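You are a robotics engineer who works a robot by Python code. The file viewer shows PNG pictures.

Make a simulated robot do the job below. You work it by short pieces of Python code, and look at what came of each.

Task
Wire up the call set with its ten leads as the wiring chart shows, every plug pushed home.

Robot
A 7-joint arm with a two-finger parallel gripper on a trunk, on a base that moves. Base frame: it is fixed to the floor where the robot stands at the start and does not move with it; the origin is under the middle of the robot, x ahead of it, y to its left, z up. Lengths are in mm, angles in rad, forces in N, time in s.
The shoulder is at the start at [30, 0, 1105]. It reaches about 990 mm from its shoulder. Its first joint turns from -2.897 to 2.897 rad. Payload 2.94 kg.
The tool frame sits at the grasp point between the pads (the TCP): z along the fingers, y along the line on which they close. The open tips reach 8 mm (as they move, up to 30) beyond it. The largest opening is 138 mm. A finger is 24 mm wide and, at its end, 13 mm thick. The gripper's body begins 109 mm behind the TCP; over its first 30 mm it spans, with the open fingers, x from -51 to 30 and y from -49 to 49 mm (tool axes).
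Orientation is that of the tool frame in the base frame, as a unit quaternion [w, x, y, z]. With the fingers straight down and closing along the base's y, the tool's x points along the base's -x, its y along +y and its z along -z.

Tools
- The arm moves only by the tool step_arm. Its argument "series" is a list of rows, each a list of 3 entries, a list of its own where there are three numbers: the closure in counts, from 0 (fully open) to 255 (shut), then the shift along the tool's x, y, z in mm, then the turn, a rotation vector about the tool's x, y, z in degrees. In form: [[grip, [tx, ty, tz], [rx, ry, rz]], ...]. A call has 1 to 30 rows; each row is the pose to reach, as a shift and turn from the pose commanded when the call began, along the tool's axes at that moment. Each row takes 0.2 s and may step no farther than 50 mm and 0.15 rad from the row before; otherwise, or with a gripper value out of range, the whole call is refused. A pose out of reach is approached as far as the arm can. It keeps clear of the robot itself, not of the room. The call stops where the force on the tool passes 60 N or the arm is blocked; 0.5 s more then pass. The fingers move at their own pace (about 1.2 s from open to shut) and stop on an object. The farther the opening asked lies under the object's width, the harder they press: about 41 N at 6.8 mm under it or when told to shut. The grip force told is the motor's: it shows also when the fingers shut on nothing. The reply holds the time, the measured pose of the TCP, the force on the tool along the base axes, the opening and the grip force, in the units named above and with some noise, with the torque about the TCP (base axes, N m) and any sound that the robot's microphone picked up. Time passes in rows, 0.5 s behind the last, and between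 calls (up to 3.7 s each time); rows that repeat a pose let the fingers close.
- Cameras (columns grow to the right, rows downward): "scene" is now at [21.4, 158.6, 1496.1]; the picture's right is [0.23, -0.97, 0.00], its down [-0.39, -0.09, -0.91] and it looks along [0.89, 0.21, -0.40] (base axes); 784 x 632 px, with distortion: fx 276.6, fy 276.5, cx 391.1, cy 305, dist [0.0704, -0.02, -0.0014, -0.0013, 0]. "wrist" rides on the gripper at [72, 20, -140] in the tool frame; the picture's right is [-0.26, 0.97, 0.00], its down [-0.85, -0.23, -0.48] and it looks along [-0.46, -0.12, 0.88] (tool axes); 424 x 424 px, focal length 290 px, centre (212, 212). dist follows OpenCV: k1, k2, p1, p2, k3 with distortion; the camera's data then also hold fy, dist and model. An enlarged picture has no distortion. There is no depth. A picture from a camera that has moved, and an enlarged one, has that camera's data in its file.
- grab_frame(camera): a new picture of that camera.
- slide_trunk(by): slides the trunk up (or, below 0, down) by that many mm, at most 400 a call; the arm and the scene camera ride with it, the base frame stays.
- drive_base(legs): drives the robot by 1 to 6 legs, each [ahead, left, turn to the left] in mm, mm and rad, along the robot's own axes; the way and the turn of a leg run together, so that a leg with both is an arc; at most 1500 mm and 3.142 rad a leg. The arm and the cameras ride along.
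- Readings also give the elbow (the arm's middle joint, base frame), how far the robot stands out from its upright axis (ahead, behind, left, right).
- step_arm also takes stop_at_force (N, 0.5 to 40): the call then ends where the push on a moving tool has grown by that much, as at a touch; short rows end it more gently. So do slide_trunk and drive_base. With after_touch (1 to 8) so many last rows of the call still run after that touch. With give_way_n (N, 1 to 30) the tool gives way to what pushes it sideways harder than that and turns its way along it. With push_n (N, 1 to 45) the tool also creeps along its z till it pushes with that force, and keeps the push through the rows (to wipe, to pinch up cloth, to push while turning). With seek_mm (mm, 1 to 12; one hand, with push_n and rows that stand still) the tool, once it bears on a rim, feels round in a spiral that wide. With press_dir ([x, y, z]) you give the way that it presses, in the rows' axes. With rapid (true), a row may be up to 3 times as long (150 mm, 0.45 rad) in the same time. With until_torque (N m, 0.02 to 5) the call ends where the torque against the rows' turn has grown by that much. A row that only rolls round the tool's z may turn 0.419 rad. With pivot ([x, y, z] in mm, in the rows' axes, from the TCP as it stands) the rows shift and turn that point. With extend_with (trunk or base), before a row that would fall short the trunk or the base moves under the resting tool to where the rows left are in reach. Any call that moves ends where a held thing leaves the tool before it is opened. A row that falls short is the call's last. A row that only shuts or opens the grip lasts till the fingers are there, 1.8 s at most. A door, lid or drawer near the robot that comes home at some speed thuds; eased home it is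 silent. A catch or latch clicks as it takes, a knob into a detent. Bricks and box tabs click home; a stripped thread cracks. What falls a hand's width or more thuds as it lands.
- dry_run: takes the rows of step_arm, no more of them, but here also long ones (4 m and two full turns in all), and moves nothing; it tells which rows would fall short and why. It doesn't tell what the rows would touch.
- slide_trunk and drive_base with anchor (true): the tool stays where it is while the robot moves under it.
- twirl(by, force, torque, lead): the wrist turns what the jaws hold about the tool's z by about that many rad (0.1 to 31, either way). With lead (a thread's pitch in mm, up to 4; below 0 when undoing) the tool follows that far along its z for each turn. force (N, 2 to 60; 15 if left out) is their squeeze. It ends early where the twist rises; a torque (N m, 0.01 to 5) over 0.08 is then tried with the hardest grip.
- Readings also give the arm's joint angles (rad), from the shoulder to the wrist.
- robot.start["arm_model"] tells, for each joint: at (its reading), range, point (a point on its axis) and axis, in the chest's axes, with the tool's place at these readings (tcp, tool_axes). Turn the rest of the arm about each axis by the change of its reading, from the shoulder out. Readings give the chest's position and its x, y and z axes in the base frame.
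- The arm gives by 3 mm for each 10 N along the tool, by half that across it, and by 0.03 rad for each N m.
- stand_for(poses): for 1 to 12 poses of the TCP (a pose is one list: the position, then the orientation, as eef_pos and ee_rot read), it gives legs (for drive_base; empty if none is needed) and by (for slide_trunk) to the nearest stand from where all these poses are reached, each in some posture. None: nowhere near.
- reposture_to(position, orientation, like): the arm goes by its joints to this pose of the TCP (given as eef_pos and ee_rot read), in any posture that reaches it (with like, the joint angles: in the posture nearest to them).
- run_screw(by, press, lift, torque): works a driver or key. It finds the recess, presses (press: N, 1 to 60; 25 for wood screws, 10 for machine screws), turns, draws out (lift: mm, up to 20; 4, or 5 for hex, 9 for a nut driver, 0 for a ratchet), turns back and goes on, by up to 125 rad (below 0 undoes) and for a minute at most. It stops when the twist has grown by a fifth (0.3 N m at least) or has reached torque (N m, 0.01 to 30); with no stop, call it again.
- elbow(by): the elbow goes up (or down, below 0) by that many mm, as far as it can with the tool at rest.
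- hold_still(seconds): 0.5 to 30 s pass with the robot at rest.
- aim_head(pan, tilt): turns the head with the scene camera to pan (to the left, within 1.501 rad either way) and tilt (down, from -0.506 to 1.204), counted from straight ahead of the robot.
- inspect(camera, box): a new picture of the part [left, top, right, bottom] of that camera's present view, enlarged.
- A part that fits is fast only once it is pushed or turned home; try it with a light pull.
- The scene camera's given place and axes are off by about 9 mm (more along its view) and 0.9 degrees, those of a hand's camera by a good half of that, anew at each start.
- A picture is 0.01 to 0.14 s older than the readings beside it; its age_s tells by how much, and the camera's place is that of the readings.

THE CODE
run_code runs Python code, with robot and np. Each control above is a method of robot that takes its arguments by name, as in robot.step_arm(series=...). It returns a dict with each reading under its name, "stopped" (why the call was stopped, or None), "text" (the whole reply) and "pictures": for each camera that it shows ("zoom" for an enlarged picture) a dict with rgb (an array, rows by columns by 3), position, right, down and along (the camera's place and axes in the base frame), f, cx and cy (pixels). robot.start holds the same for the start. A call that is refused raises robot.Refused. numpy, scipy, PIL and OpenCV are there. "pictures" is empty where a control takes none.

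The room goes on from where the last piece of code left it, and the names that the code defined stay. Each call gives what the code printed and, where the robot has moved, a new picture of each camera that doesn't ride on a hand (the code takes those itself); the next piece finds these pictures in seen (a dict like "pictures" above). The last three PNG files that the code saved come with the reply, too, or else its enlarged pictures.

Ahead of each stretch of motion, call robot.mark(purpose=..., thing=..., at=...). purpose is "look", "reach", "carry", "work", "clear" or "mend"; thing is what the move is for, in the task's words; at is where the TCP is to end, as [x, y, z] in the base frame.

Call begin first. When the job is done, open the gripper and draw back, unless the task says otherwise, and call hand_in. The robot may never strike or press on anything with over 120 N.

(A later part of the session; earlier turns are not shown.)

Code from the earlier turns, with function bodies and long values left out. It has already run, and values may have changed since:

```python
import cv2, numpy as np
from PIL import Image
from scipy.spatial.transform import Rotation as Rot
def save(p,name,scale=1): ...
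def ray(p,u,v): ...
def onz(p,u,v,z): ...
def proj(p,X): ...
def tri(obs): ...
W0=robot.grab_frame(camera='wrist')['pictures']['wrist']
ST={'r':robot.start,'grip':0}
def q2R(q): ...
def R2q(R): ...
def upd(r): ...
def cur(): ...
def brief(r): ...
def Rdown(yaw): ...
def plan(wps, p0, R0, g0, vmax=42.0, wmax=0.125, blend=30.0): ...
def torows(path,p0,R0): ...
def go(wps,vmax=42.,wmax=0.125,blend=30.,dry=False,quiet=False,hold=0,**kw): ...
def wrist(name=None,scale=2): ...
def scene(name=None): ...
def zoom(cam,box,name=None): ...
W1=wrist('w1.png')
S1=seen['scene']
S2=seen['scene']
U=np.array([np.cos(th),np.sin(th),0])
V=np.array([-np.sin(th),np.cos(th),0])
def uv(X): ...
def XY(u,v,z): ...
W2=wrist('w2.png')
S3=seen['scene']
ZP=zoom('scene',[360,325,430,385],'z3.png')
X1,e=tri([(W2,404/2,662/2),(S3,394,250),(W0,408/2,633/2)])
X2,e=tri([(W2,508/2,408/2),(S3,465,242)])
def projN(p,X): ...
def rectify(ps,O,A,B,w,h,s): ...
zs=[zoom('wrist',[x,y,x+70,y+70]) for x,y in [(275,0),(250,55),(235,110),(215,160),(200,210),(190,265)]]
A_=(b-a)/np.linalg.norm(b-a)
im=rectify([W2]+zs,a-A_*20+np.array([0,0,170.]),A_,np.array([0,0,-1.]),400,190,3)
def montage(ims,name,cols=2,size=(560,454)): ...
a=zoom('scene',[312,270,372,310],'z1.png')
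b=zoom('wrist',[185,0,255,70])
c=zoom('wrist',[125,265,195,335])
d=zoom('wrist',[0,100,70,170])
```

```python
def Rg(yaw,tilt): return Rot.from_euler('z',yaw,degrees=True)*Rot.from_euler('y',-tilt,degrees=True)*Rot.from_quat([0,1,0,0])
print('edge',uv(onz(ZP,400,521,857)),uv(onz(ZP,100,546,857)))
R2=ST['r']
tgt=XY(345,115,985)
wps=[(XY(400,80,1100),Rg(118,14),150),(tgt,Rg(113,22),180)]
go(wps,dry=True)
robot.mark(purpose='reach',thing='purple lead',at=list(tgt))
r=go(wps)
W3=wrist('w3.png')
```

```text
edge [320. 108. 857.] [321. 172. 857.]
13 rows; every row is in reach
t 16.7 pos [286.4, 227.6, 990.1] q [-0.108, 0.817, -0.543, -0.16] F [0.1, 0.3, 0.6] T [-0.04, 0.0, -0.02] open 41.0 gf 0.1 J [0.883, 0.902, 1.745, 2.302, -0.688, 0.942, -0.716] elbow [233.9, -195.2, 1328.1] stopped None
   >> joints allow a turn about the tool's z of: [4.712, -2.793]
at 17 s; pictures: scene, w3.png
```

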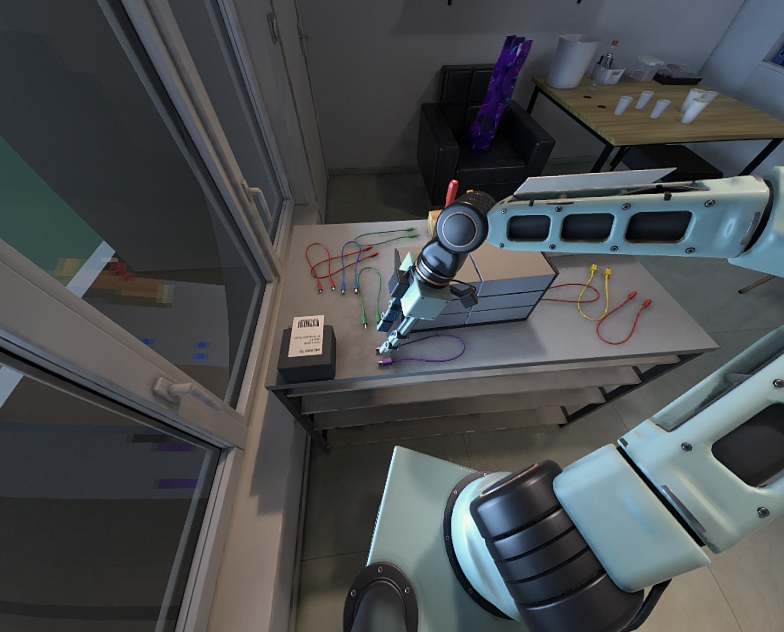

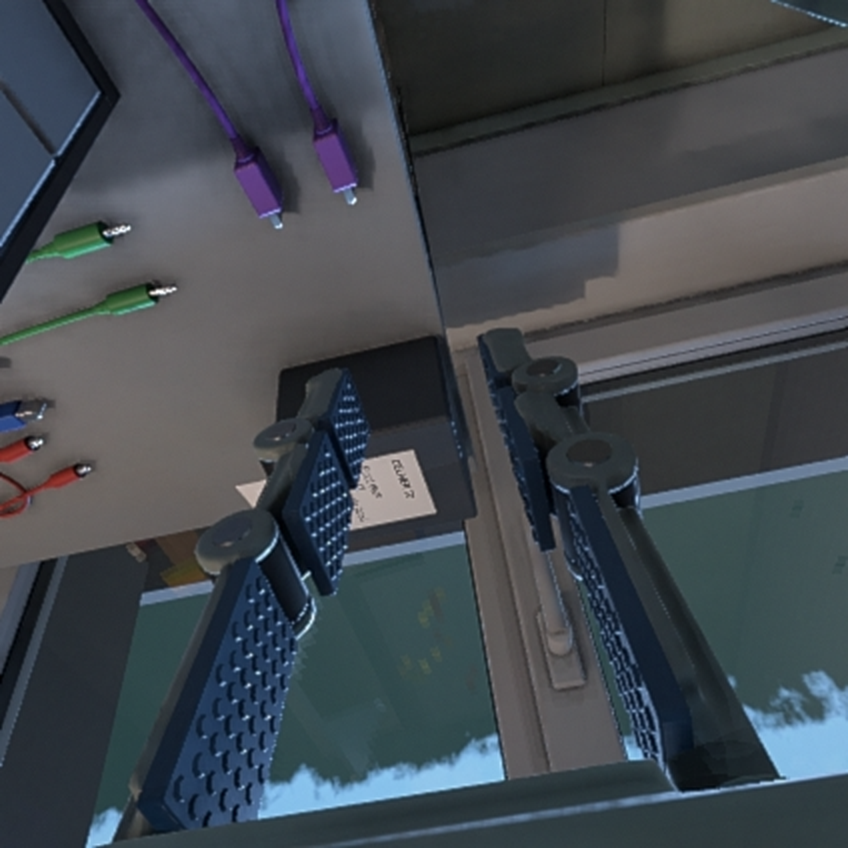

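```python
S4=seen['scene']
g=robot.grab_frame(camera='wrist'); print(g.keys()); W3=g['pictures']['wrist']
p,R=cur(); print(W3['position'],p+R.apply([72,20,-140]))
Z3a=zoom('wrist',[110,50,190,130]); Z3b=zoom('wrist',[130,170,210,250]); Z3c=zoom('wrist',[220,150,300,230])
montage([Z3a],'z1.png',1,(848,848)); montage([Z3b,Z3c],'z2.png',2,(848,848))
Z3s=zoom('scene',[365,290,445,375],'z3.png')
print(r['text'])
```

```text
dict_keys(['stopped', 'text', 'taken', 'pictures'])
[ 313.2  110.7 1090.9] [ 313.983  109.394 1092.328]
t: 16.7
eef_pos: [286.4, 227.6, 990.1]
ee_rot: [-0.108, 0.817, -0.543, -0.16]
wrist_force: [0.1, 0.3, 0.6]
torque: [-0.04, 0.0, -0.02]
opening: 41.0
grip_force: 0.1
joint angles: [0.883, 0.902, 1.745, 2.302, -0.688, 0.942, -0.716]
elbow: [233.9, -195.2, 1328.1]
joints allow a turn about the tool's z of: [4.712, -2.793]
trunk travel left (down, up): [-325.0, 129.0]
robot x, y, heading: [0.1, 1.4, -0.003]
stands out: [375.0, 283.0, 283.0, 283.0]
chest position: [-0.4, 0.6, 1103.8]
chest axes: [[1.0, 0.0, 0.0001], [0.0, 1.0, -0.0001], [-0.0001, 0.0001, 1.0]]
head pan, tilt: [0.251, 0.902]
at 17 s; pictures: z1.png, z2.png, z3.png
```

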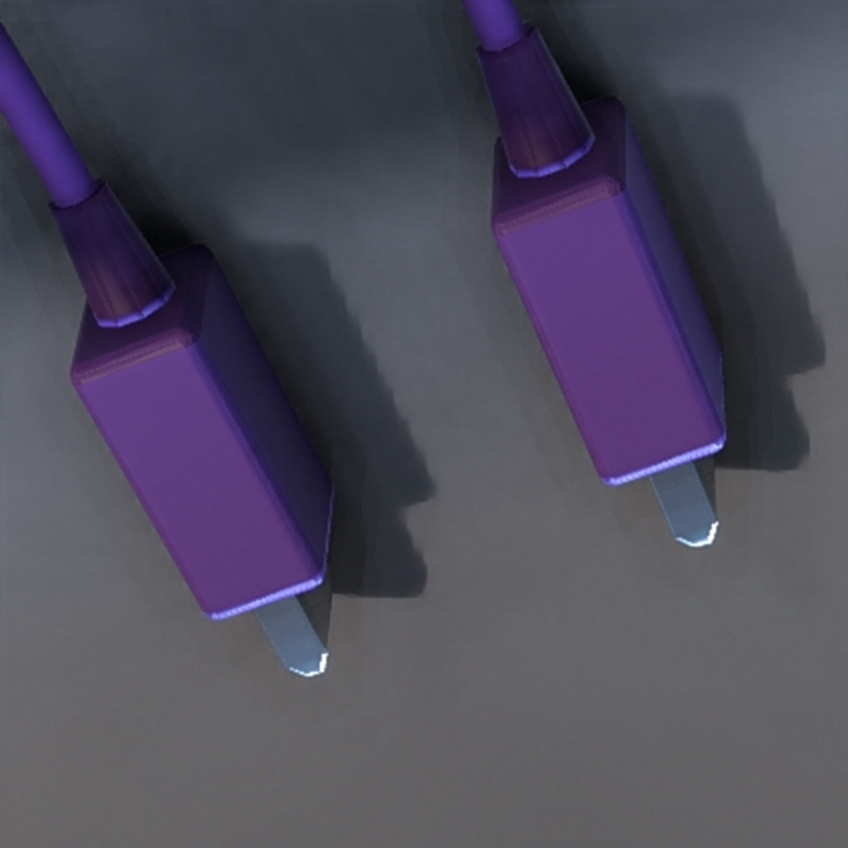

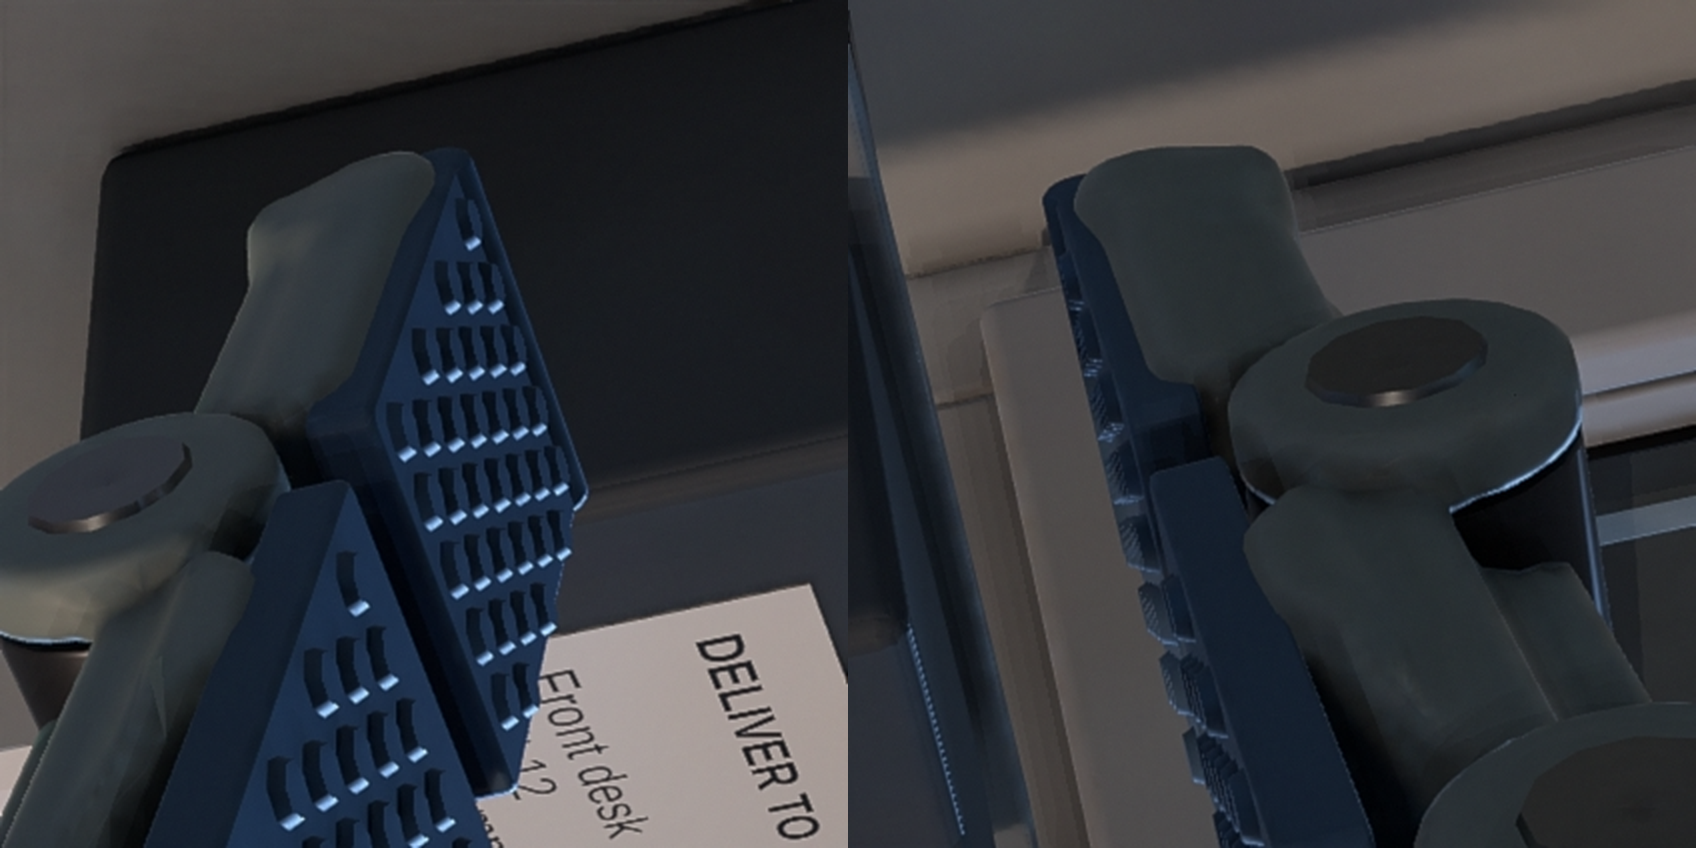

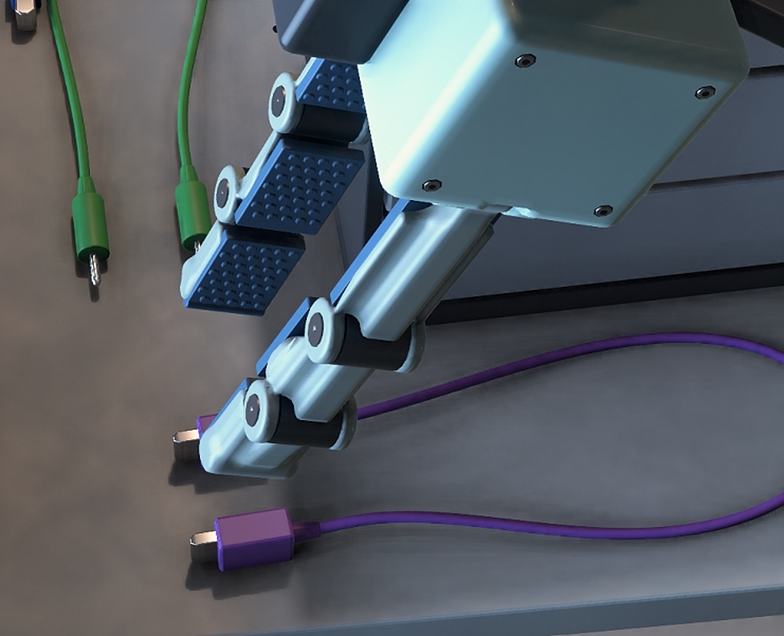

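```python
import time
t0=time.time()
ps=[wrist() for i in range(6)]
print(time.time()-t0)
for p in ps: print(p['position'],p['right'],p['along'],p['age_s'])
np.set_printoptions(precision=4)
def camR(p): 
    M=np.stack([p['right'],p['down'],p['along']],1); u_,s_,v_=np.linalg.svd(M); return Rot.from_matrix(u_@v_)
for p,rr in ((W0,robot.start),(W2,R2)):
    R=q2R(rr['ee_rot']); print((R.inv()*camR(p)).as_matrix().T, R.inv().apply(p['position']-np.array(rr['eef_pos'])))
print(repr(W0['right']),repr(W0['down']),repr(W0['along']))
Zf=zoom('scene',[372,305,412,362],'z1.png')
```

```text
2.9277853965759277
[ 313.2  110.7 1090.9] [-0.984 -0.153  0.097] [-0.179  0.748 -0.639] 0.037
[ 313.2  110.7 1090.9] [-0.984 -0.153  0.097] [-0.179  0.748 -0.639] 0.037
[ 313.2  110.7 1090.9] [-0.984 -0.153  0.097] [-0.179  0.748 -0.639] 0.037
[ 313.2  110.7 1090.9] [-0.984 -0.153  0.097] [-0.179  0.748 -0.639] 0.037
[ 313.2  110.7 1090.9] [-0.984 -0.153  0.097] [-0.179  0.748 -0.639] 0.037
[ 313.2  110.7 1090.9] [-0.984 -0.153  0.097] [-0.179  0.748 -0.639] 0.037
[[-0.2621  0.965  -0.0008]
 [-0.8495 -0.2312 -0.4743]
 [-0.4579 -0.1236  0.8804]] [  73.3205   18.4    -139.8469]
[[-0.2621  0.965  -0.0008]
 [-0.8469 -0.2304 -0.4793]
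 [-0.4627 -0.125   0.8777]] [  70.309    19.8429 -138.4191]
array([0.2621, 0.965 , 0.0013]) array([ 0.8485, -0.2312,  0.476 ]) array([ 0.4597, -0.1236, -0.8794])
at 17 s; pictures: z1.png
```

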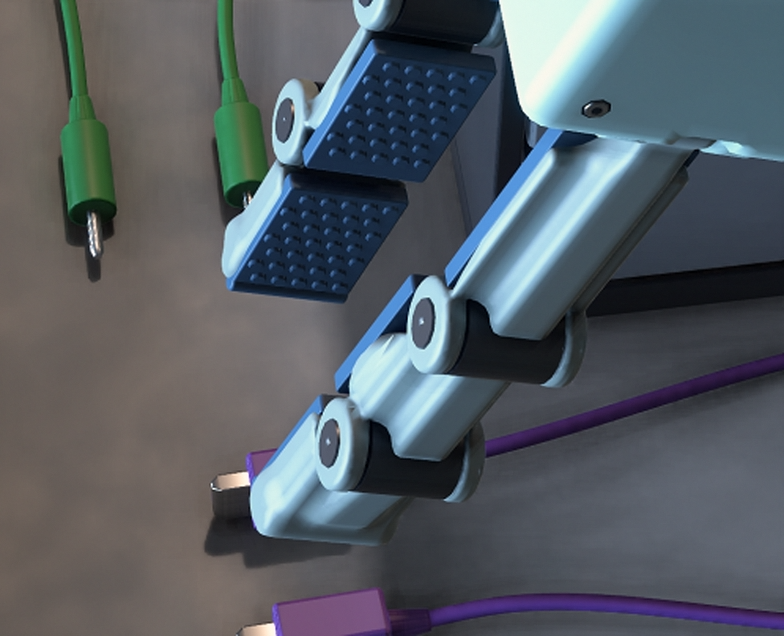

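```python
az=np.radians(15.2); tl=np.radians(28.35)
_r=np.array([-np.sin(az),np.cos(az),0]); _a=np.array([-np.cos(az)*np.sin(tl),-np.sin(az)*np.sin(tl),np.cos(tl)]); _d=np.cross(_a,_r)
MR=Rot.from_matrix(np.stack([_r,_d,_a],1)); MP=np.array([72.3,19.7,-140.])
def tool_of(p):
    R=camR(p)*MR.inv(); return np.array(p['position'])-R.apply(MP),R
tp,tR=tool_of(W3); print(tp,R2q(tR))
def intool(p,u,v,axis,val):
    tp,tR=tool_of(p); o,d=ray(p,u,v); o=tR.inv().apply(o-tp); d=tR.inv().apply(d)
    return o+d*(val-o[axis])/d[axis]
print(Z3b['rgb'].shape,Z3b['f'])
for n,(p,u,v,y) in {'L tip+x':(Z3b,470,150,-20.5),'L tip-x':(Z3b,590,497,-20.5),'L base+x':(Z3b,368,410,-20.5),'L base-x':(Z3b,515,792,-20.5),'R tip+x':(Z3c,194,192,20.5)}.items():
    print(n,'y-plane',intool(p,u/2,v/2,1,y),'x-plane',intool(p,u/2,v/2,0,12 if '+x' in n else -12))
# scene view: far finger pad (tool -y)
for n,(u,v) in {'tip-x':(227,290),'tip+x':(346,302),'base-x':(289,172),'base+x':(408,185)}.items():
    o,d=ray(Zf,u,v); o=tR.inv().apply(o-tp); d=tR.inv().apply(d); print(n,o+d*(-20.5-o[1])/d[1])
for n,(a,b) in {'Btop rear u-':((625,185),(355,392)),'Btop front u-':((727,442),(251,409)),'Btop front u+':((607,486),(247,365)),'Btop rear u+':((495,230),(349,349)),'Bbot rear u-':((620,98),(357,423))}.items():
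    X,e=tri([(Z3a,a[0]/2,a[1]/2),(ZP,*b)]); print(n,X@U,X@V,X[2],e)
```

```text
[284.7623 229.0971 988.9745] [0.10824634048709385, -0.8180415720747373, 0.5415127132119953, 0.16079395995629947]
(424, 424, 3) 1536.0
L tip+x y-plane [ 11.8335 -20.5     23.375 ] x-plane [ 12.     -20.3893  22.9252]
L tip-x y-plane [-11.1689 -20.5     22.1963] x-plane [-12.     -20.9003  23.8112]
L base+x y-plane [ 13.9053 -20.5    -12.568 ] x-plane [ 12.     -21.8117  -8.4101]
L base-x y-plane [ -8.1337 -20.5    -13.1203] x-plane [-12.     -22.4323  -7.0214]
R tip+x y-plane [ 212.4569   20.5    -517.457 ] x-plane [12.     19.3558 22.3941]
tip-x [-16.3197 -20.5     26.9708]
tip+x [  7.4959 -20.5     27.1004]
base-x [-18.3083 -20.5    -10.1757]
base+x [  4.4684 -20.5    -10.3417]
Btop rear u- 370.09771681696213 110.66507397458908 815.3066574834634 [2.125293724608966, 2.125293724608934]
Btop front u- 368.33337307897835 135.4213631067362 814.8251531012775 [2.2311617125121534, 2.2311617125120478]
Btop front u+ 379.7976316706487 135.8097520374242 815.8126379284009 [1.6522293958528431, 1.6522293958528096]
Btop rear u+ 381.8836649397735 111.25888762693684 815.2074144731891 [1.6136564742051114, 1.613656474205093]
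Bbot rear u- 370.312691488507 110.12533420451628 798.6798490220044 [2.0909015992871023, 2.090901599287009]
at 17 s; pictures: none, as the robot has not moved
```

```python
from scipy.optimize import least_squares
Za=a if isinstance(a,dict) else None
def h(*xy): return (xy[0]/2-0.25,xy[1]/2-0.25)
obs=[]
def add(p,cam,d,sig,half=False):
    for k,xy in d.items(): obs.append((k,p,cam,h(*xy) if half else xy,sig))
add(W0,'w',{'pA':(360,370),'pB':(335,340),'g1a':(422,404),'g1b':(393,424),'bLa':(531,459),'bLb':(503,476),'r1a':(590,433),'r1b':(565,456),'g2b':(460,679),'g2a':(478,693),'sTFL':(409,633),'sBNL':(336,432),'tNL':(553,140)},0.8,True)
add(W3,'w',{'pA':(279,227),'pB':(352,204),'g1b':(131,229),'g1a':(177,289),'bLb':(47,410),'r1b':(46,442),'r1a':(92,467),'sBNL':(119,96)},0.8,True)
add(W2,'w',{'g2a':(16,227),'g2b':(78,238),'bLb':(346,578),'bLa':(337,608),'r1b':(310,621),'r1a':(307,646),'sTFL':(404,670)},0.8,True)
add(W1,'w',{'g2b':(728,519),'g2a':(734,543)},0.8,True)
add(ZP,'s',{'pA':(189,262),'pB':(212,405),'g1a':(77,36),'g1b':(226,18),'sBNL':(449,101)},5)
add(Za,'s',{'r1a':(119,357),'r1b':(284,315),'bLa':(404,370),'bLb':(576,360)},6)
add(S3,'s',{'g2a':(415,229.5),'g2b':(417,235.5),'tNL':(265,386)},1)
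def corr(p,e):
    q=dict(p); C=camR(p); C2=C*Rot.from_rotvec(e[3:]); M=C2.as_matrix()
    q['position']=np.array(p['position'])+C.apply(e[:3]); q['right'],q['down'],q['along']=M[:,0],M[:,1],M[:,2]; return q
names=sorted({o[0] for o in obs})
X0=[]
for n in names:
    X,e=tri([(o[1],*o[3]) for o in obs if o[0]==n and o[2]=='w']) if sum(o[0]==n and o[2]=='w' for o in obs)>1 else tri([(o[1],*o[3]) for o in obs if o[0]==n]); X0.append(X); print(n,uv(X),np.round(e,1))
```

```text
bLa [611. 230. 815.] [5.6 5.6]
bLb [605. 203. 821.] [12.3 21.4 15.6]
g1a [479. 167. 815.] [1.6 1.6]
g1b [480. 127. 817.] [2.2 2.2]
g2a [919. -44. 810.] [3.1 7.3 5.4]
g2b [880. -50. 808.] [2.7 7.5 5.9]
pA [407. 141. 824.] [2.5 2.5]
pB [368. 140. 820.] [3.2 3.2]
r1a [625. 301. 809.] [6.2 1.  5.4]
r1b [632. 262. 812.] [5.  1.2 4. ]
sBNL [450.  71. 818.] [1.5 1.5]
sTFL [590.  76. 999.] [3.6 3.6]
tNL [333. 405. 834.] [1.8 1.8]
at 17 s; pictures: none, as the robot has not moved
```

```python
obs=[o for o in obs if not (o[0]=='bLb' and o[1] is W3) and not o[0].startswith('bL')]
names=sorted({o[0] for o in obs})
X0=np.array([tri([(o[1],*o[3]) for o in obs if o[0]==n])[0] for n in names])
fing=[(Z3b,(470,150),(12,-20.5)),(Z3b,(590,497),(-12,-20.5)),(Z3c,(194,192),(12,20.5))]
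def res(x):
    ew,es,zt=x[:6],x[6:12],x[12]; X=x[13:].reshape(-1,3); r=[]
    for n,p,c,xy,s in obs: r+=list((proj(corr(p,ew if c=='w' else es),X[names.index(n)])-xy)/s)
    for p,xy,(fx,fy) in fing:
        r+=list((proj(corr(p,ew),tp+tR.apply([fx,fy,zt]))-np.array(xy)/2)/5)
    for xy,fx in (((227,290),-12),((346,302),12)):
        r+=list((proj(corr(Zf,es),tp+tR.apply([fx,-20.5,zt]))-xy)/4)
    r+=list(ew/[3,3,3,.006,.006,.006])+list(es/[5,5,8,.01,.01,.01])
    for n in ('g1a','g1b','g2a','g2b','r1a','r1b'): r.append((X[names.index(n),2]-X[names.index('g1a'),2])/1.)
    return np.array(r)
sol=least_squares(res,np.r_[np.zeros(12),24,X0.ravel()],loss='soft_l1')
cov=np.linalg.inv(sol.jac.T@sol.jac); sd=np.sqrt(np.diag(cov))
EW,ES=sol.x[:6],sol.x[6:12]
print('EW',EW,sd[:6]);print('ES',ES,sd[6:12]);print('tip',sol.x[12],sd[12],'rms',np.sqrt(np.mean(sol.fun**2)))
for n,X,s in zip(names,sol.x[13:].reshape(-1,3),sd[13:].reshape(-1,3)): print(n,np.round([X@U,X@V,X[2]],1),s.round(1))
```

```text
Traceback (most recent call last):
  File "code20", line 3, in <module>
    X0=np.array([tri([(o[1],*o[3]) for o in obs if o[0]==n])[0] for n in names])
                 ~~~^^^^^^^^^^^^^^^^^^^^^^^^^^^^^^^^^^^^^^^^
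  File "code2", line 28, in tri
    rs=[ray(*o) for o in obs]
        ~~~^^^^
  File "code2", line 10, in ray
    if 'dist' in p and p['dist'] is not None:
       ^^^^^^^^^^^
TypeError: argument of type 'NoneType' is not iterable
at 17 s; pictures: none, as the robot has not moved
```

```python
Za=zoom('scene',[312,270,372,310])
obs=[(o[0],Za if o[1] is None else o[1])+o[2:] for o in obs]
X0=np.array([tri([(o[1],*o[3]) for o in obs if o[0]==n])[0] for n in names])
fing=[(Z3b,(470,150),(12,-20.5)),(Z3b,(590,497),(-12,-20.5)),(Z3c,(194,192),(12,20.5))]
def res(x):
    ew,es,zt=x[:6],x[6:12],x[12]; X=x[13:].reshape(-1,3); r=[]
    for n,p,c,xy,s in obs: r+=list((proj(corr(p,ew if c=='w' else es),X[names.index(n)])-xy)/s)
    for p,xy,(fx,fy) in fing:
        r+=list((proj(corr(p,ew),tp+tR.apply([fx,fy,zt]))-np.array(xy)/2)/5)
    for xy,fx in (((227,290),-12),((346,302),12)):
        r+=list((proj(corr(Zf,es),tp+tR.apply([fx,-20.5,zt]))-xy)/4)
    r+=list(ew/[3,3,3,.006,.006,.006])+list(es/[5,5,8,.01,.01,.01])
    for n in ('g1a','g1b','g2a','g2b','r1a','r1b'): r.append((X[names.index(n),2]-X[names.index('g1a'),2])/1.)
    return np.array(r)
sol=least_squares(res,np.r_[np.zeros(12),24,X0.ravel()],loss='soft_l1',x_scale='jac')
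cov=np.linalg.inv(sol.jac.T@sol.jac); sd=np.sqrt(np.diag(cov))
EW,ES=sol.x[:6],sol.x[6:12]
print('EW',EW,sd[:6]);print('ES',ES,sd[6:12]);print('tip',sol.x[12],sd[12],'rms',np.sqrt(np.mean(sol.fun**2)))
for n,X,s in zip(names,sol.x[13:].reshape(-1,3),sd[13:].reshape(-1,3)): print(n,np.round([X@U,X@V,X[2]],1),s.round(1))
for o,e in zip(obs,sol.fun[:2*len(obs)].reshape(-1,2)):
    if np.abs(e).max()>2: print(o[0],o[2],o[3],e)
print(sol.fun[2*len(obs):])
```

```text
EW [-1.0125 -2.9562 -0.5083  0.0001  0.0106  0.0001] [0.607  1.3141 1.8365 0.0019 0.0016 0.0025]
ES [  1.4389  -1.2562 -17.2653  -0.0025   0.0016  -0.0167] [3.3193 3.219  4.7358 0.0041 0.0045 0.0062]
tip 30.310818380391503 2.652625079827686 rms 0.6156581712124575
g1a [481.2 171.1 805.3] [0.9 1.2 2.7]
g1b [484.  130.9 805.3] [1.  1.2 2.7]
g2a [920.9 -38.3 805.3] [1.4 1.4 2.8]
g2b [880.2 -45.  805.1] [1.4 1.5 2.8]
pA [408.9 144.7 812.3] [1.1 1.3 3.2]
pB [369.3 142.4 811. ] [1.  1.2 3.1]
r1a [623.3 303.6 804.9] [1.2 1.5 2.8]
r1b [632.1 265.8 805.8] [1.2 1.5 2.8]
sBNL [454.5  73.2 803.8] [1.3 1.3 3.7]
sTFL [589.8  78.9 995.2] [1.1 1.2 2.6]
tNL [336.  416.3 805.9] [ 1.9  3.  10.3]
g2b s (417, 235.5) [2.3744 0.2468]
[-0.2789  0.2636 -0.1962 -0.4648 -0.8036  0.17    0.5759 -0.1256 -0.3025  0.1363 -0.3375 -0.9854 -0.1694  0.0182  1.7733  0.0144  0.2878 -0.2512 -2.1582
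 -0.2507  0.158  -1.6725  0.      0.063   0.0117 -0.1885 -0.3517  0.5634]
at 17 s; pictures: 053_zoom.png
```

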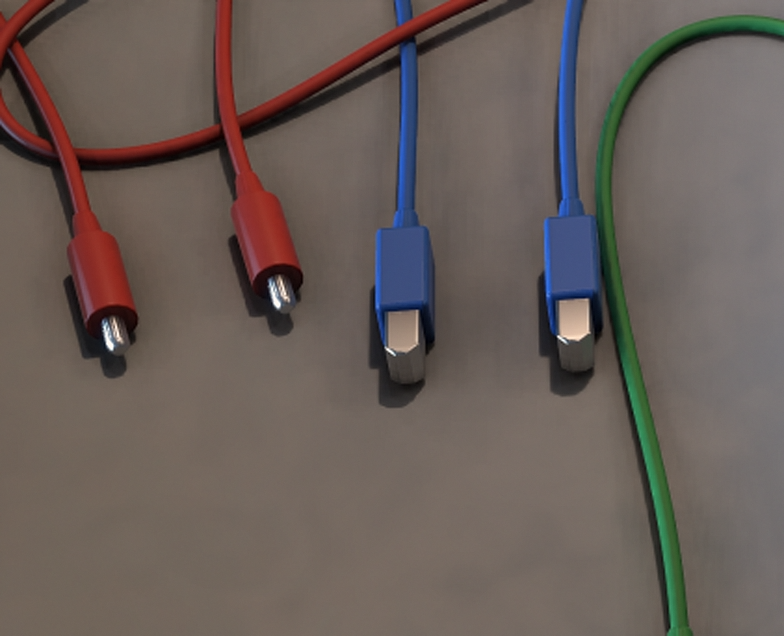

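```python
TZ=800.
def CW(p): return corr(p,EW)
def CS(p): return corr(p,ES)
def uvp(X): return np.round([X@U,X@V,X[2]],1)
for n,(a_,b_) in {'Btop rear u-':((625,185),(355,392)),'Btop front u-':((727,442),(251,409)),'Btop front u+':((607,486),(247,365)),'Btop rear u+':((495,230),(349,349)),'Bbot rear u-':((620,98),(357,423))}.items():
    X,e=tri([(CW(Z3a),a_[0]/2,a_[1]/2),(CS(ZP),*b_)]); print(n,uvp(X),np.round(e,1), uvp(onz(CW(Z3a),a_[0]/2,a_[1]/2,TZ if 'bot' in n else TZ+20)))
print('edge',uvp(onz(CS(ZP),400,521,TZ)),uvp(onz(CW(W3),190,20,TZ)),uvp(onz(CW(W3),213,125,TZ)))
LOG=[]
def cur():
    p=robot.grab_frame(camera='wrist')['pictures']['wrist']
    return tool_of(p)
CORNER=np.array([12.,0,30.])
def tcp_for(corner,R): return np.array(corner)-R.apply(CORNER)
```

```text
Btop rear u- [366.2 107.  815.8] [0.7 0.7] [365.2 104.7 820. ]
Btop front u- [364.5 132.1 814.3] [0.9 0.9] [363.1 128.6 820. ]
Btop front u+ [375.9 132.5 815.6] [0.4 0.4] [374.8 130.  820. ]
Btop rear u+ [377.9 107.6 816.1] [0.3 0.3] [377.  105.7 820. ]
Bbot rear u- [366.2 106.4 799.3] [0.5 0.5] [365.8 105.8 800. ]
edge [340.   98.8 800. ] [338.  79. 800.] [338.2 186.6 800. ]
at 17 s; pictures: none, as the robot has not moved
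```

```python
def dirs(yaw): 
    y=np.radians(yaw); return np.array([np.cos(y),np.sin(y),0]),np.array([-np.sin(y),np.cos(y),0])
Z=np.array([0,0,1.])
yaw=114.5; f_,l_=dirs(yaw); R=Rg(yaw,22)
front=XY(370.2,132.3,TZ)
c=front-f_*23.5+l_*6.2+Z*32
robot.mark(purpose='reach',thing='purple lead',at=list(tcp_for(c,R)))
r=go([(tcp_for(c,R),R,200)],vmax=35)
W4=wrist('w4.png'); tp4,tR4=tool_of(W4); print(uvp(tp4+tR4.apply(CORNER)),uvp(c),(R.inv()*tR4).as_rotvec(degrees=True))
Z4=zoom('wrist',[160,120,260,220]); montage([Z4],'z1.png',1,(848,848))
```

```text
t 18.3 pos [303.3, 226.0, 863.5] q [-0.101, 0.826, -0.53, -0.162] F [0.0, 0.2, -0.7] T [-0.06, 0.0, -0.03] open 29.3 gf 0.1 J [0.663, 0.984, 1.307, 2.325, -0.967, 0.691, -0.707] elbow [291.4, -162.5, 1293.3] stopped None
   >> joints allow a turn about the tool's z of: [5.411, -2.443]
[363.7 108.2 830.1] [365.7 108.4 832. ] [-0.2727  0.1238  0.0456]
at 18 s; pictures: scene, w4.png, z1.png
```

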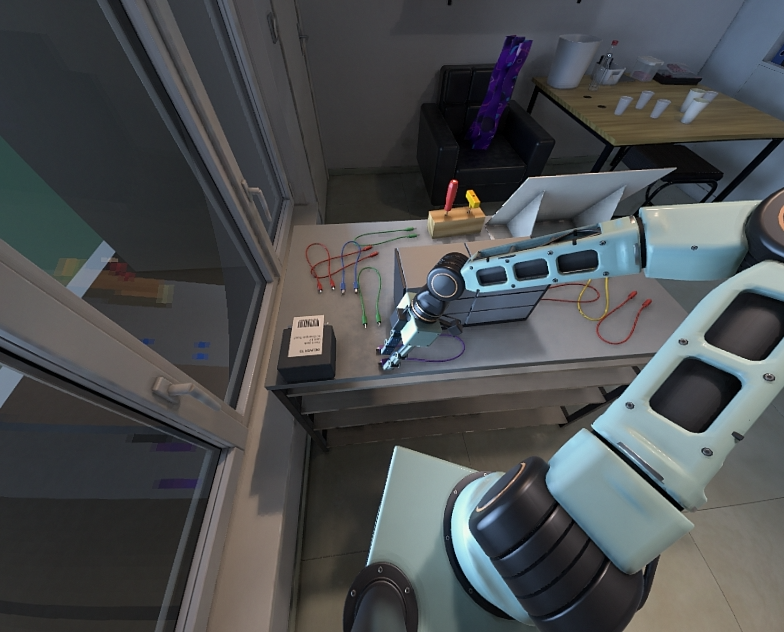

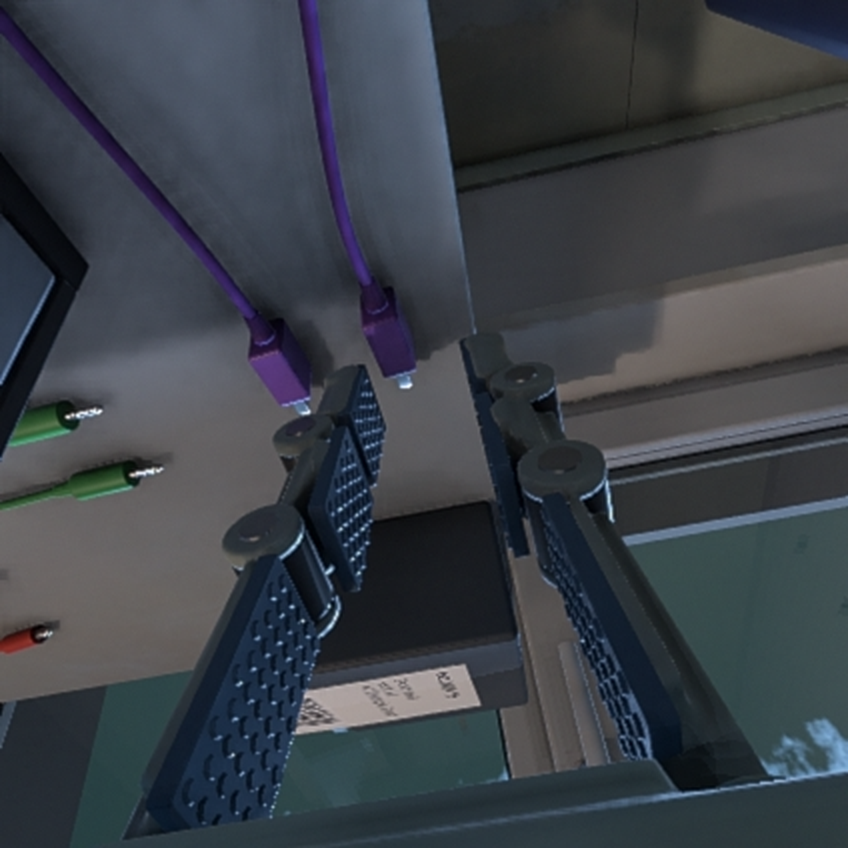

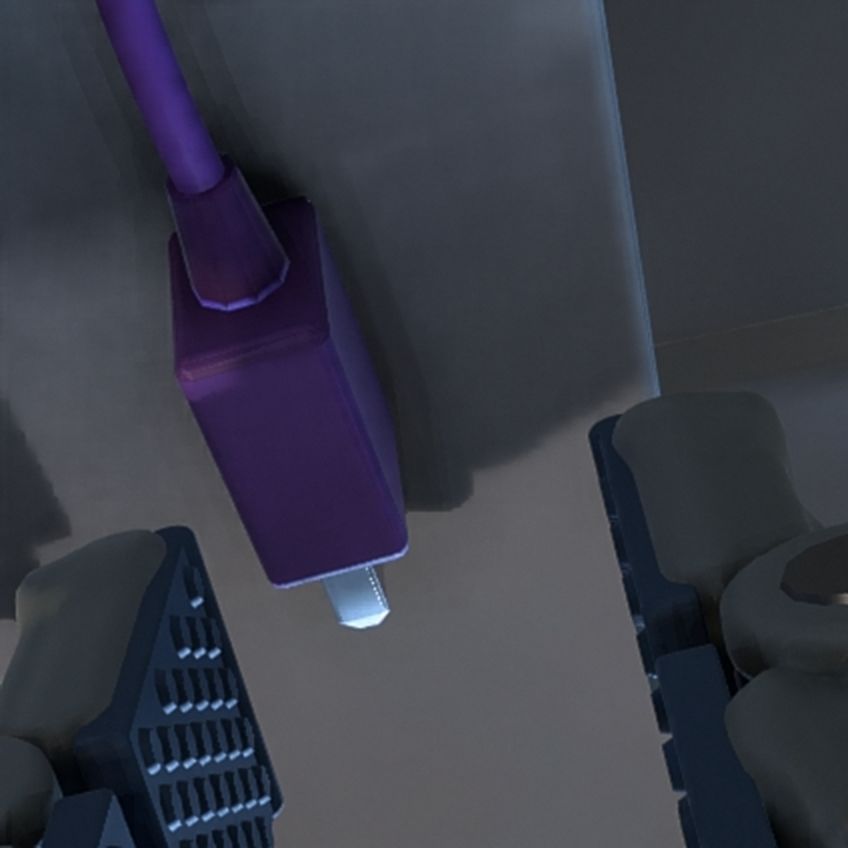

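```python
for n,(a_,b_) in {'Btop rear u-':((627,187),(331,338)),'Btop front u-':((728,443),(410,553)),'Btop front u+':((606,487),(275,589)),'Btop rear u+':((494,230),(177,378)),'Bbot rear u-':((620,97),(311,196)),'tip':((698,546),(364,628))}.items():
    X,e=tri([(CW(Z3a),*h(*a_)),(CW(Z4),*h(*b_))]); print(n,uvp(X),np.round(e,1))
print(intool(CW(Z4),*h(193,527),0,12),intool(CW(Z4),*h(588,428),0,12),intool(CW(Z4),*h(284,808),0,-12))
print(ST['r']['eef_pos'],tp4)
```

```text
Btop rear u- [366.1 107.6 813.6] [0.2 0.2]
Btop front u- [364.1 131.8 813.8] [0.3 0.3]
Btop front u+ [376.2 133.4 813.3] [0.2 0.2]
Btop rear u+ [378.4 108.3 813.8] [0.3 0.3]
Bbot rear u- [366.4 107.3 795.7] [0.1 0.1]
tip [369.9 142.2 811.4] [0.2 0.2]
[ 12.     -15.0469  22.8305] [12.     13.8991 22.4395] [-12.     -15.6205  23.5588]
[303.3, 226.0, 863.5] [303.7077 227.6553 862.429 ]
at 18 s; pictures: none, as the robot has not moved
```

```python
_corr0=corr
def CW(p):
    q=corr(p,EW); q['tool']=tool_of(p); return q
def intool(p,u,v,axis,val):
    tp,tR=p['tool']; o,d=ray(p,u,v); o=tR.inv().apply(o-tp); d=tR.inv().apply(d)
    return o+d*(val-o[axis])/d[axis]
print(intool(CW(Z4),*h(193,527),0,12),intool(CW(Z4),*h(588,428),0,12),intool(CW(Z4),*h(284,808),0,-12))
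def rows(path,quiet=False,**kw):
    # explicit rows: list of (pos,R,grip)
    p0,R0=cur()
    r=upd(robot.step_arm(series=torows(path,p0,R0),**kw)); ST['grip']=int(round(path[-1][2]))
    if not quiet: brief(r)
    return r
def corner_now():
    p,R=cur(); return p+R.apply(CORNER)
TZ=796.
front=XY(370.15,132.6,TZ)
base=front-f_*24
seq=[(5.8,27),(5.3,17),(5.3,9),(6.5,8),(10,9.5),(14,12),(19,13.5),(24,13.5),(26,14.5),(21,16),(15,16)]
path=[(tcp_for(base+l_*a_+Z*b_,R),R,200) for a_,b_ in seq]
robot.mark(purpose='work',thing='tip the purple plug flat',at=list(path[-1][0]))
r=rows(path)
print(uvp(corner_now()),uvp(base+l_*15+Z*16))
W5=wrist('w5.png'); Z5=zoom('wrist',[160,120,260,220]); montage([Z5],'z1.png',1,(848,848))
```

```text
[ 12.     -14.8242  30.5304] [12.     15.2747 30.2538] [-12.     -14.9069  29.3574]
t 20.7 pos [299.1, 223.0, 845.5] q [-0.102, 0.827, -0.53, -0.159] F [0.3, -0.1, 0.9] T [-0.01, -0.02, 0.01] open 29.3 gf 0.1 J [0.642, 0.998, 1.244, 2.347, -1.042, 0.639, -0.67] elbow [293.4, -159.4, 1287.6] stopped None
   >> joints allow a turn about the tool's z of: [5.411, -2.443]
[357.8 106.1 810.4] [356.9 107.6 812. ]
at 21 s; pictures: scene, w5.png, z1.png
```

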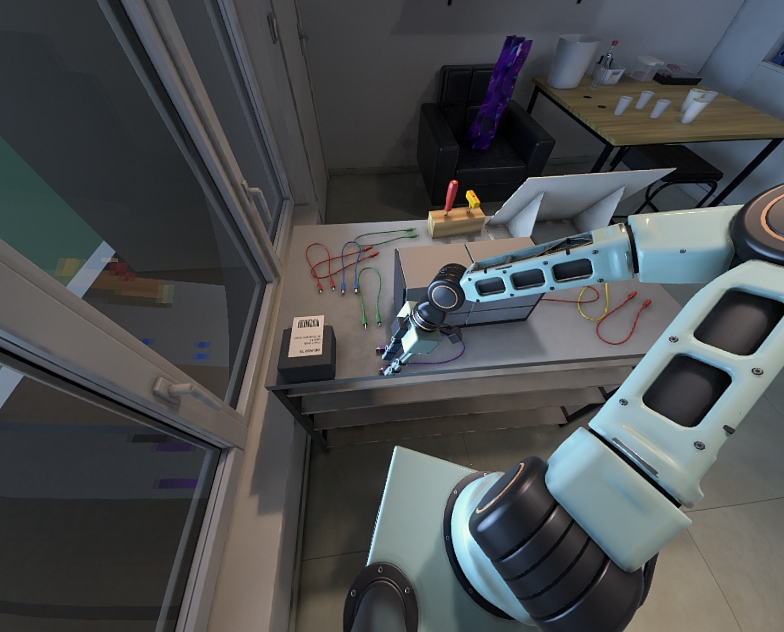

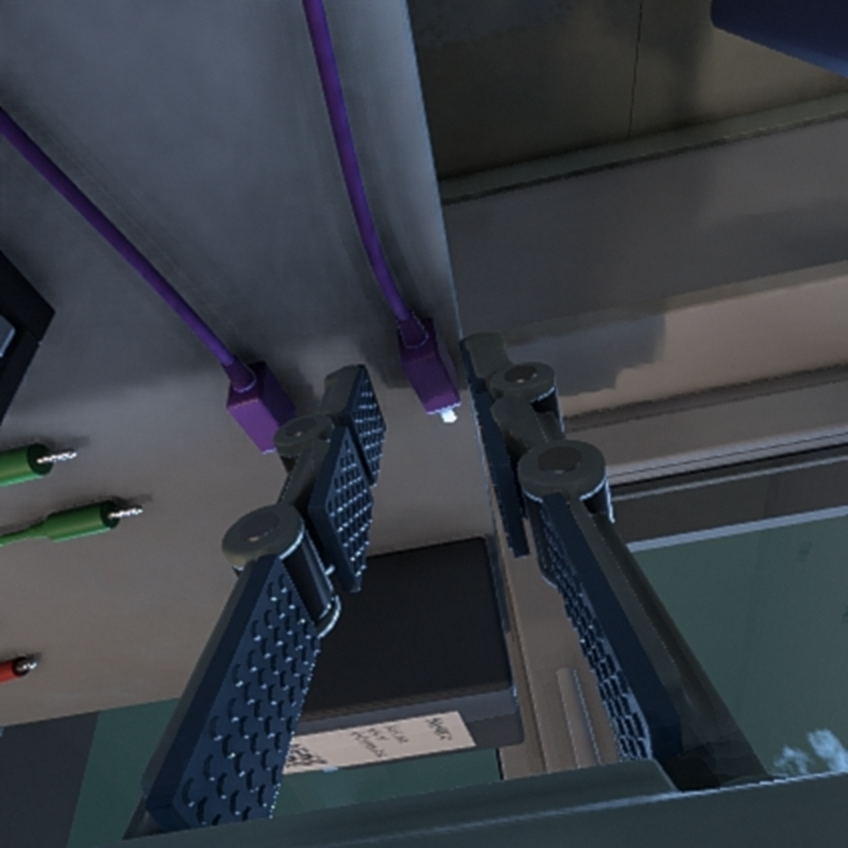

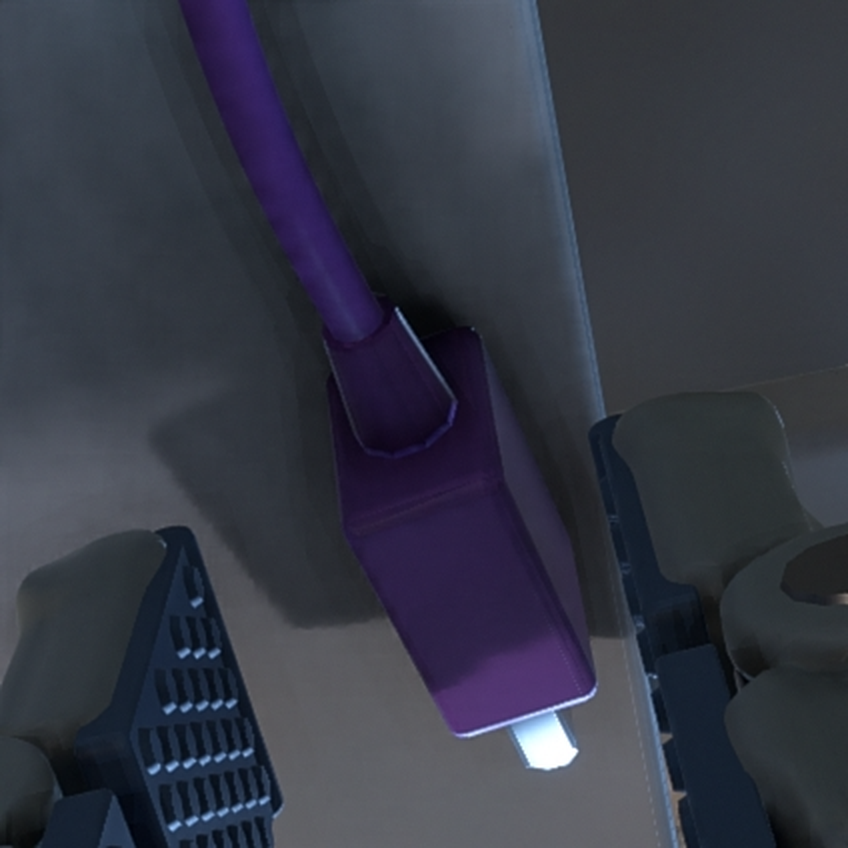

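```python
c5=CW(Z5)
P=[onz(c5,*h(*xy),TZ+17.8) for xy in [(346,532),(502,478),(599,693),(456,739)]]
for X in P: print(uvp(X))
for k,(p,u,v,z) in {'NL':(S1,205,616,TZ),'NR':(S1,765,523,TZ),'FL':(S1,287,377,TZ),'NR3':(S4,717,348,TZ),'FL3':(S4,293,225,TZ),'R edge':(S1,640,420,TZ),'R edge2':(S1,610,393,TZ),'dtable':(S1,566,305,750),'dtable3':(S4,607,146,750),'dtable3 720':(S4,607,146,720),'dleg':(S4,694,227,0),'armch':(S4,437,203,0),'c2':(S2,530,245,900),'c3':(S2,605,400,900),'sill':(S4,283,200,TZ),'stool':(S4,740,291,0)}.items(): print(k,uvp(onz(CS(p),u,v,z)))
for k,(a_,b_) in {'chart top L':((503,336),(555/2,672/2)),'red driver top':((438,337),(718/2,668/2))}.items():
    X,e=tri([(CS(S1),*a_),(CW(W1),*b_)]); print(k,uvp(X),e)
for xy in [(503,461),(527,578),(185,528)]: print('chart base',uvp(onz(CW(W1),*h(*xy),TZ+3)))
for xy in [(698,515),(546,551)]: print('block base',uvp(onz(CW(W1),*h(*xy),TZ)))
for xy in [(0,226),(540,610),(820,559)]: print('table edge',uvp(onz(CW(W1),*h(*xy),TZ)))
```

```text
[361.3 107.2 813.8]
[349.4 104.9 813.8]
[345.1 129.7 813.8]
[357.1 132.  813.8]
NL [341.1 421.8 796. ]
NR [ 354.4 -761.4  796. ]
FL [986.4 427.2 796. ]
NR3 [ 350.1 -756.4  796. ]
FL3 [988.4 432.3 796. ]
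R edge [ 658.5 -755.   796. ]
R edge2 [ 782.4 -765.   796. ]
dtable [ 1640.2 -1247.    750. ]
dtable3 [ 1634.2 -1229.1   750. ]
dtable3 720 [ 1701.1 -1287.    720. ]
dleg [ 1795.  -2542.7     0. ]
armch [2361.9 -514.5    0. ]
c2 [-443.8 -951.6  900. ]
c3 [-453.1 -298.7  900. ]
sill [1162.9  492.6  796. ]
stool [ 1111.5 -2330.      0. ]
chart top L [ 775.6 -307.2 1063.1] [0.385427397721889, 0.38542739772195844]
red driver top [ 906.9 -141.3  990.1] [0.08491545851285522, 0.08491545851252036]
chart base [ 732.8 -308.4  799. ]
chart base [ 924.1 -308.   799. ]
chart base [ 735.4 -717.4  799. ]
block base [874.1 -79.8 796. ]
block base [ 886.2 -276.5  796. ]
table edge [ 353.7 -738.2  796. ]
table edge [ 990.6 -298.9  796. ]
table edge [988.8  79.6 796. ]
at 21 s; pictures: none, as the robot has not moved
```

```python
yaw=120; f_,l_=dirs(yaw); R=Rg(yaw,22)
front=XY(351.1,130.85,TZ); c=front-f_*20+Z*7
robot.mark(purpose='reach',thing='purple lead',at=list(tcp_for(c,R)))
r=rows([(tcp_for(c+Z*4-l_*1.5,Rg(117.5,22)),Rg(117.5,22),205),(tcp_for(c,R),R,215),(tcp_for(c,R),R,255),(tcp_for(c,R),R,255)])
print(uvp(corner_now()),uvp(c))
Z6=zoom('wrist',[160,120,260,220]); montage([Z6],'z1.png',1,(848,848))
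tgt=tcp_for(XY(345,60,TZ+200),R)
robot.mark(purpose='carry',thing='purple lead',at=list(tgt))
r=go([(tcp_for(c+Z*40,R),R,255),(tgt,R,255)],vmax=35)
W7=wrist('w7.png'); zoom('scene',[330,230,530,400],'z2.png')
```

```text
t 22.4 pos [295.2, 226.6, 835.6] q [-0.095, 0.849, -0.493, -0.164] F [-0.5, -0.5, -0.4] T [0.0, 0.05, 0.03] open 12.3 gf 41.1 J [0.609, 1.037, 1.232, 2.325, -1.049, 0.67, -0.745] elbow [305.6, -156.8, 1279.5] stopped None
   >> mean force: [0.22, -0.06, 0.01] | joints allow a turn about the tool's z of: [5.585, -2.443]
[355.5 111.4 801.9] [354.5 111.1 803. ]
t 24.3 pos [302.9, 176.7, 1032.7] q [-0.096, 0.85, -0.49, -0.167] F [0.1, -0.6, -0.9] T [0.02, -0.01, 0.02] open 12.3 gf 40.7 J [1.026, 0.956, 1.854, 2.206, -0.597, 1.175, -0.969] elbow [203.7, -231.2, 1322.6] stopped None
   >> joints allow a turn about the tool's z of: [3.142, -2.618]
at 25 s; pictures: scene, z1.png, w7.png, z2.png
```

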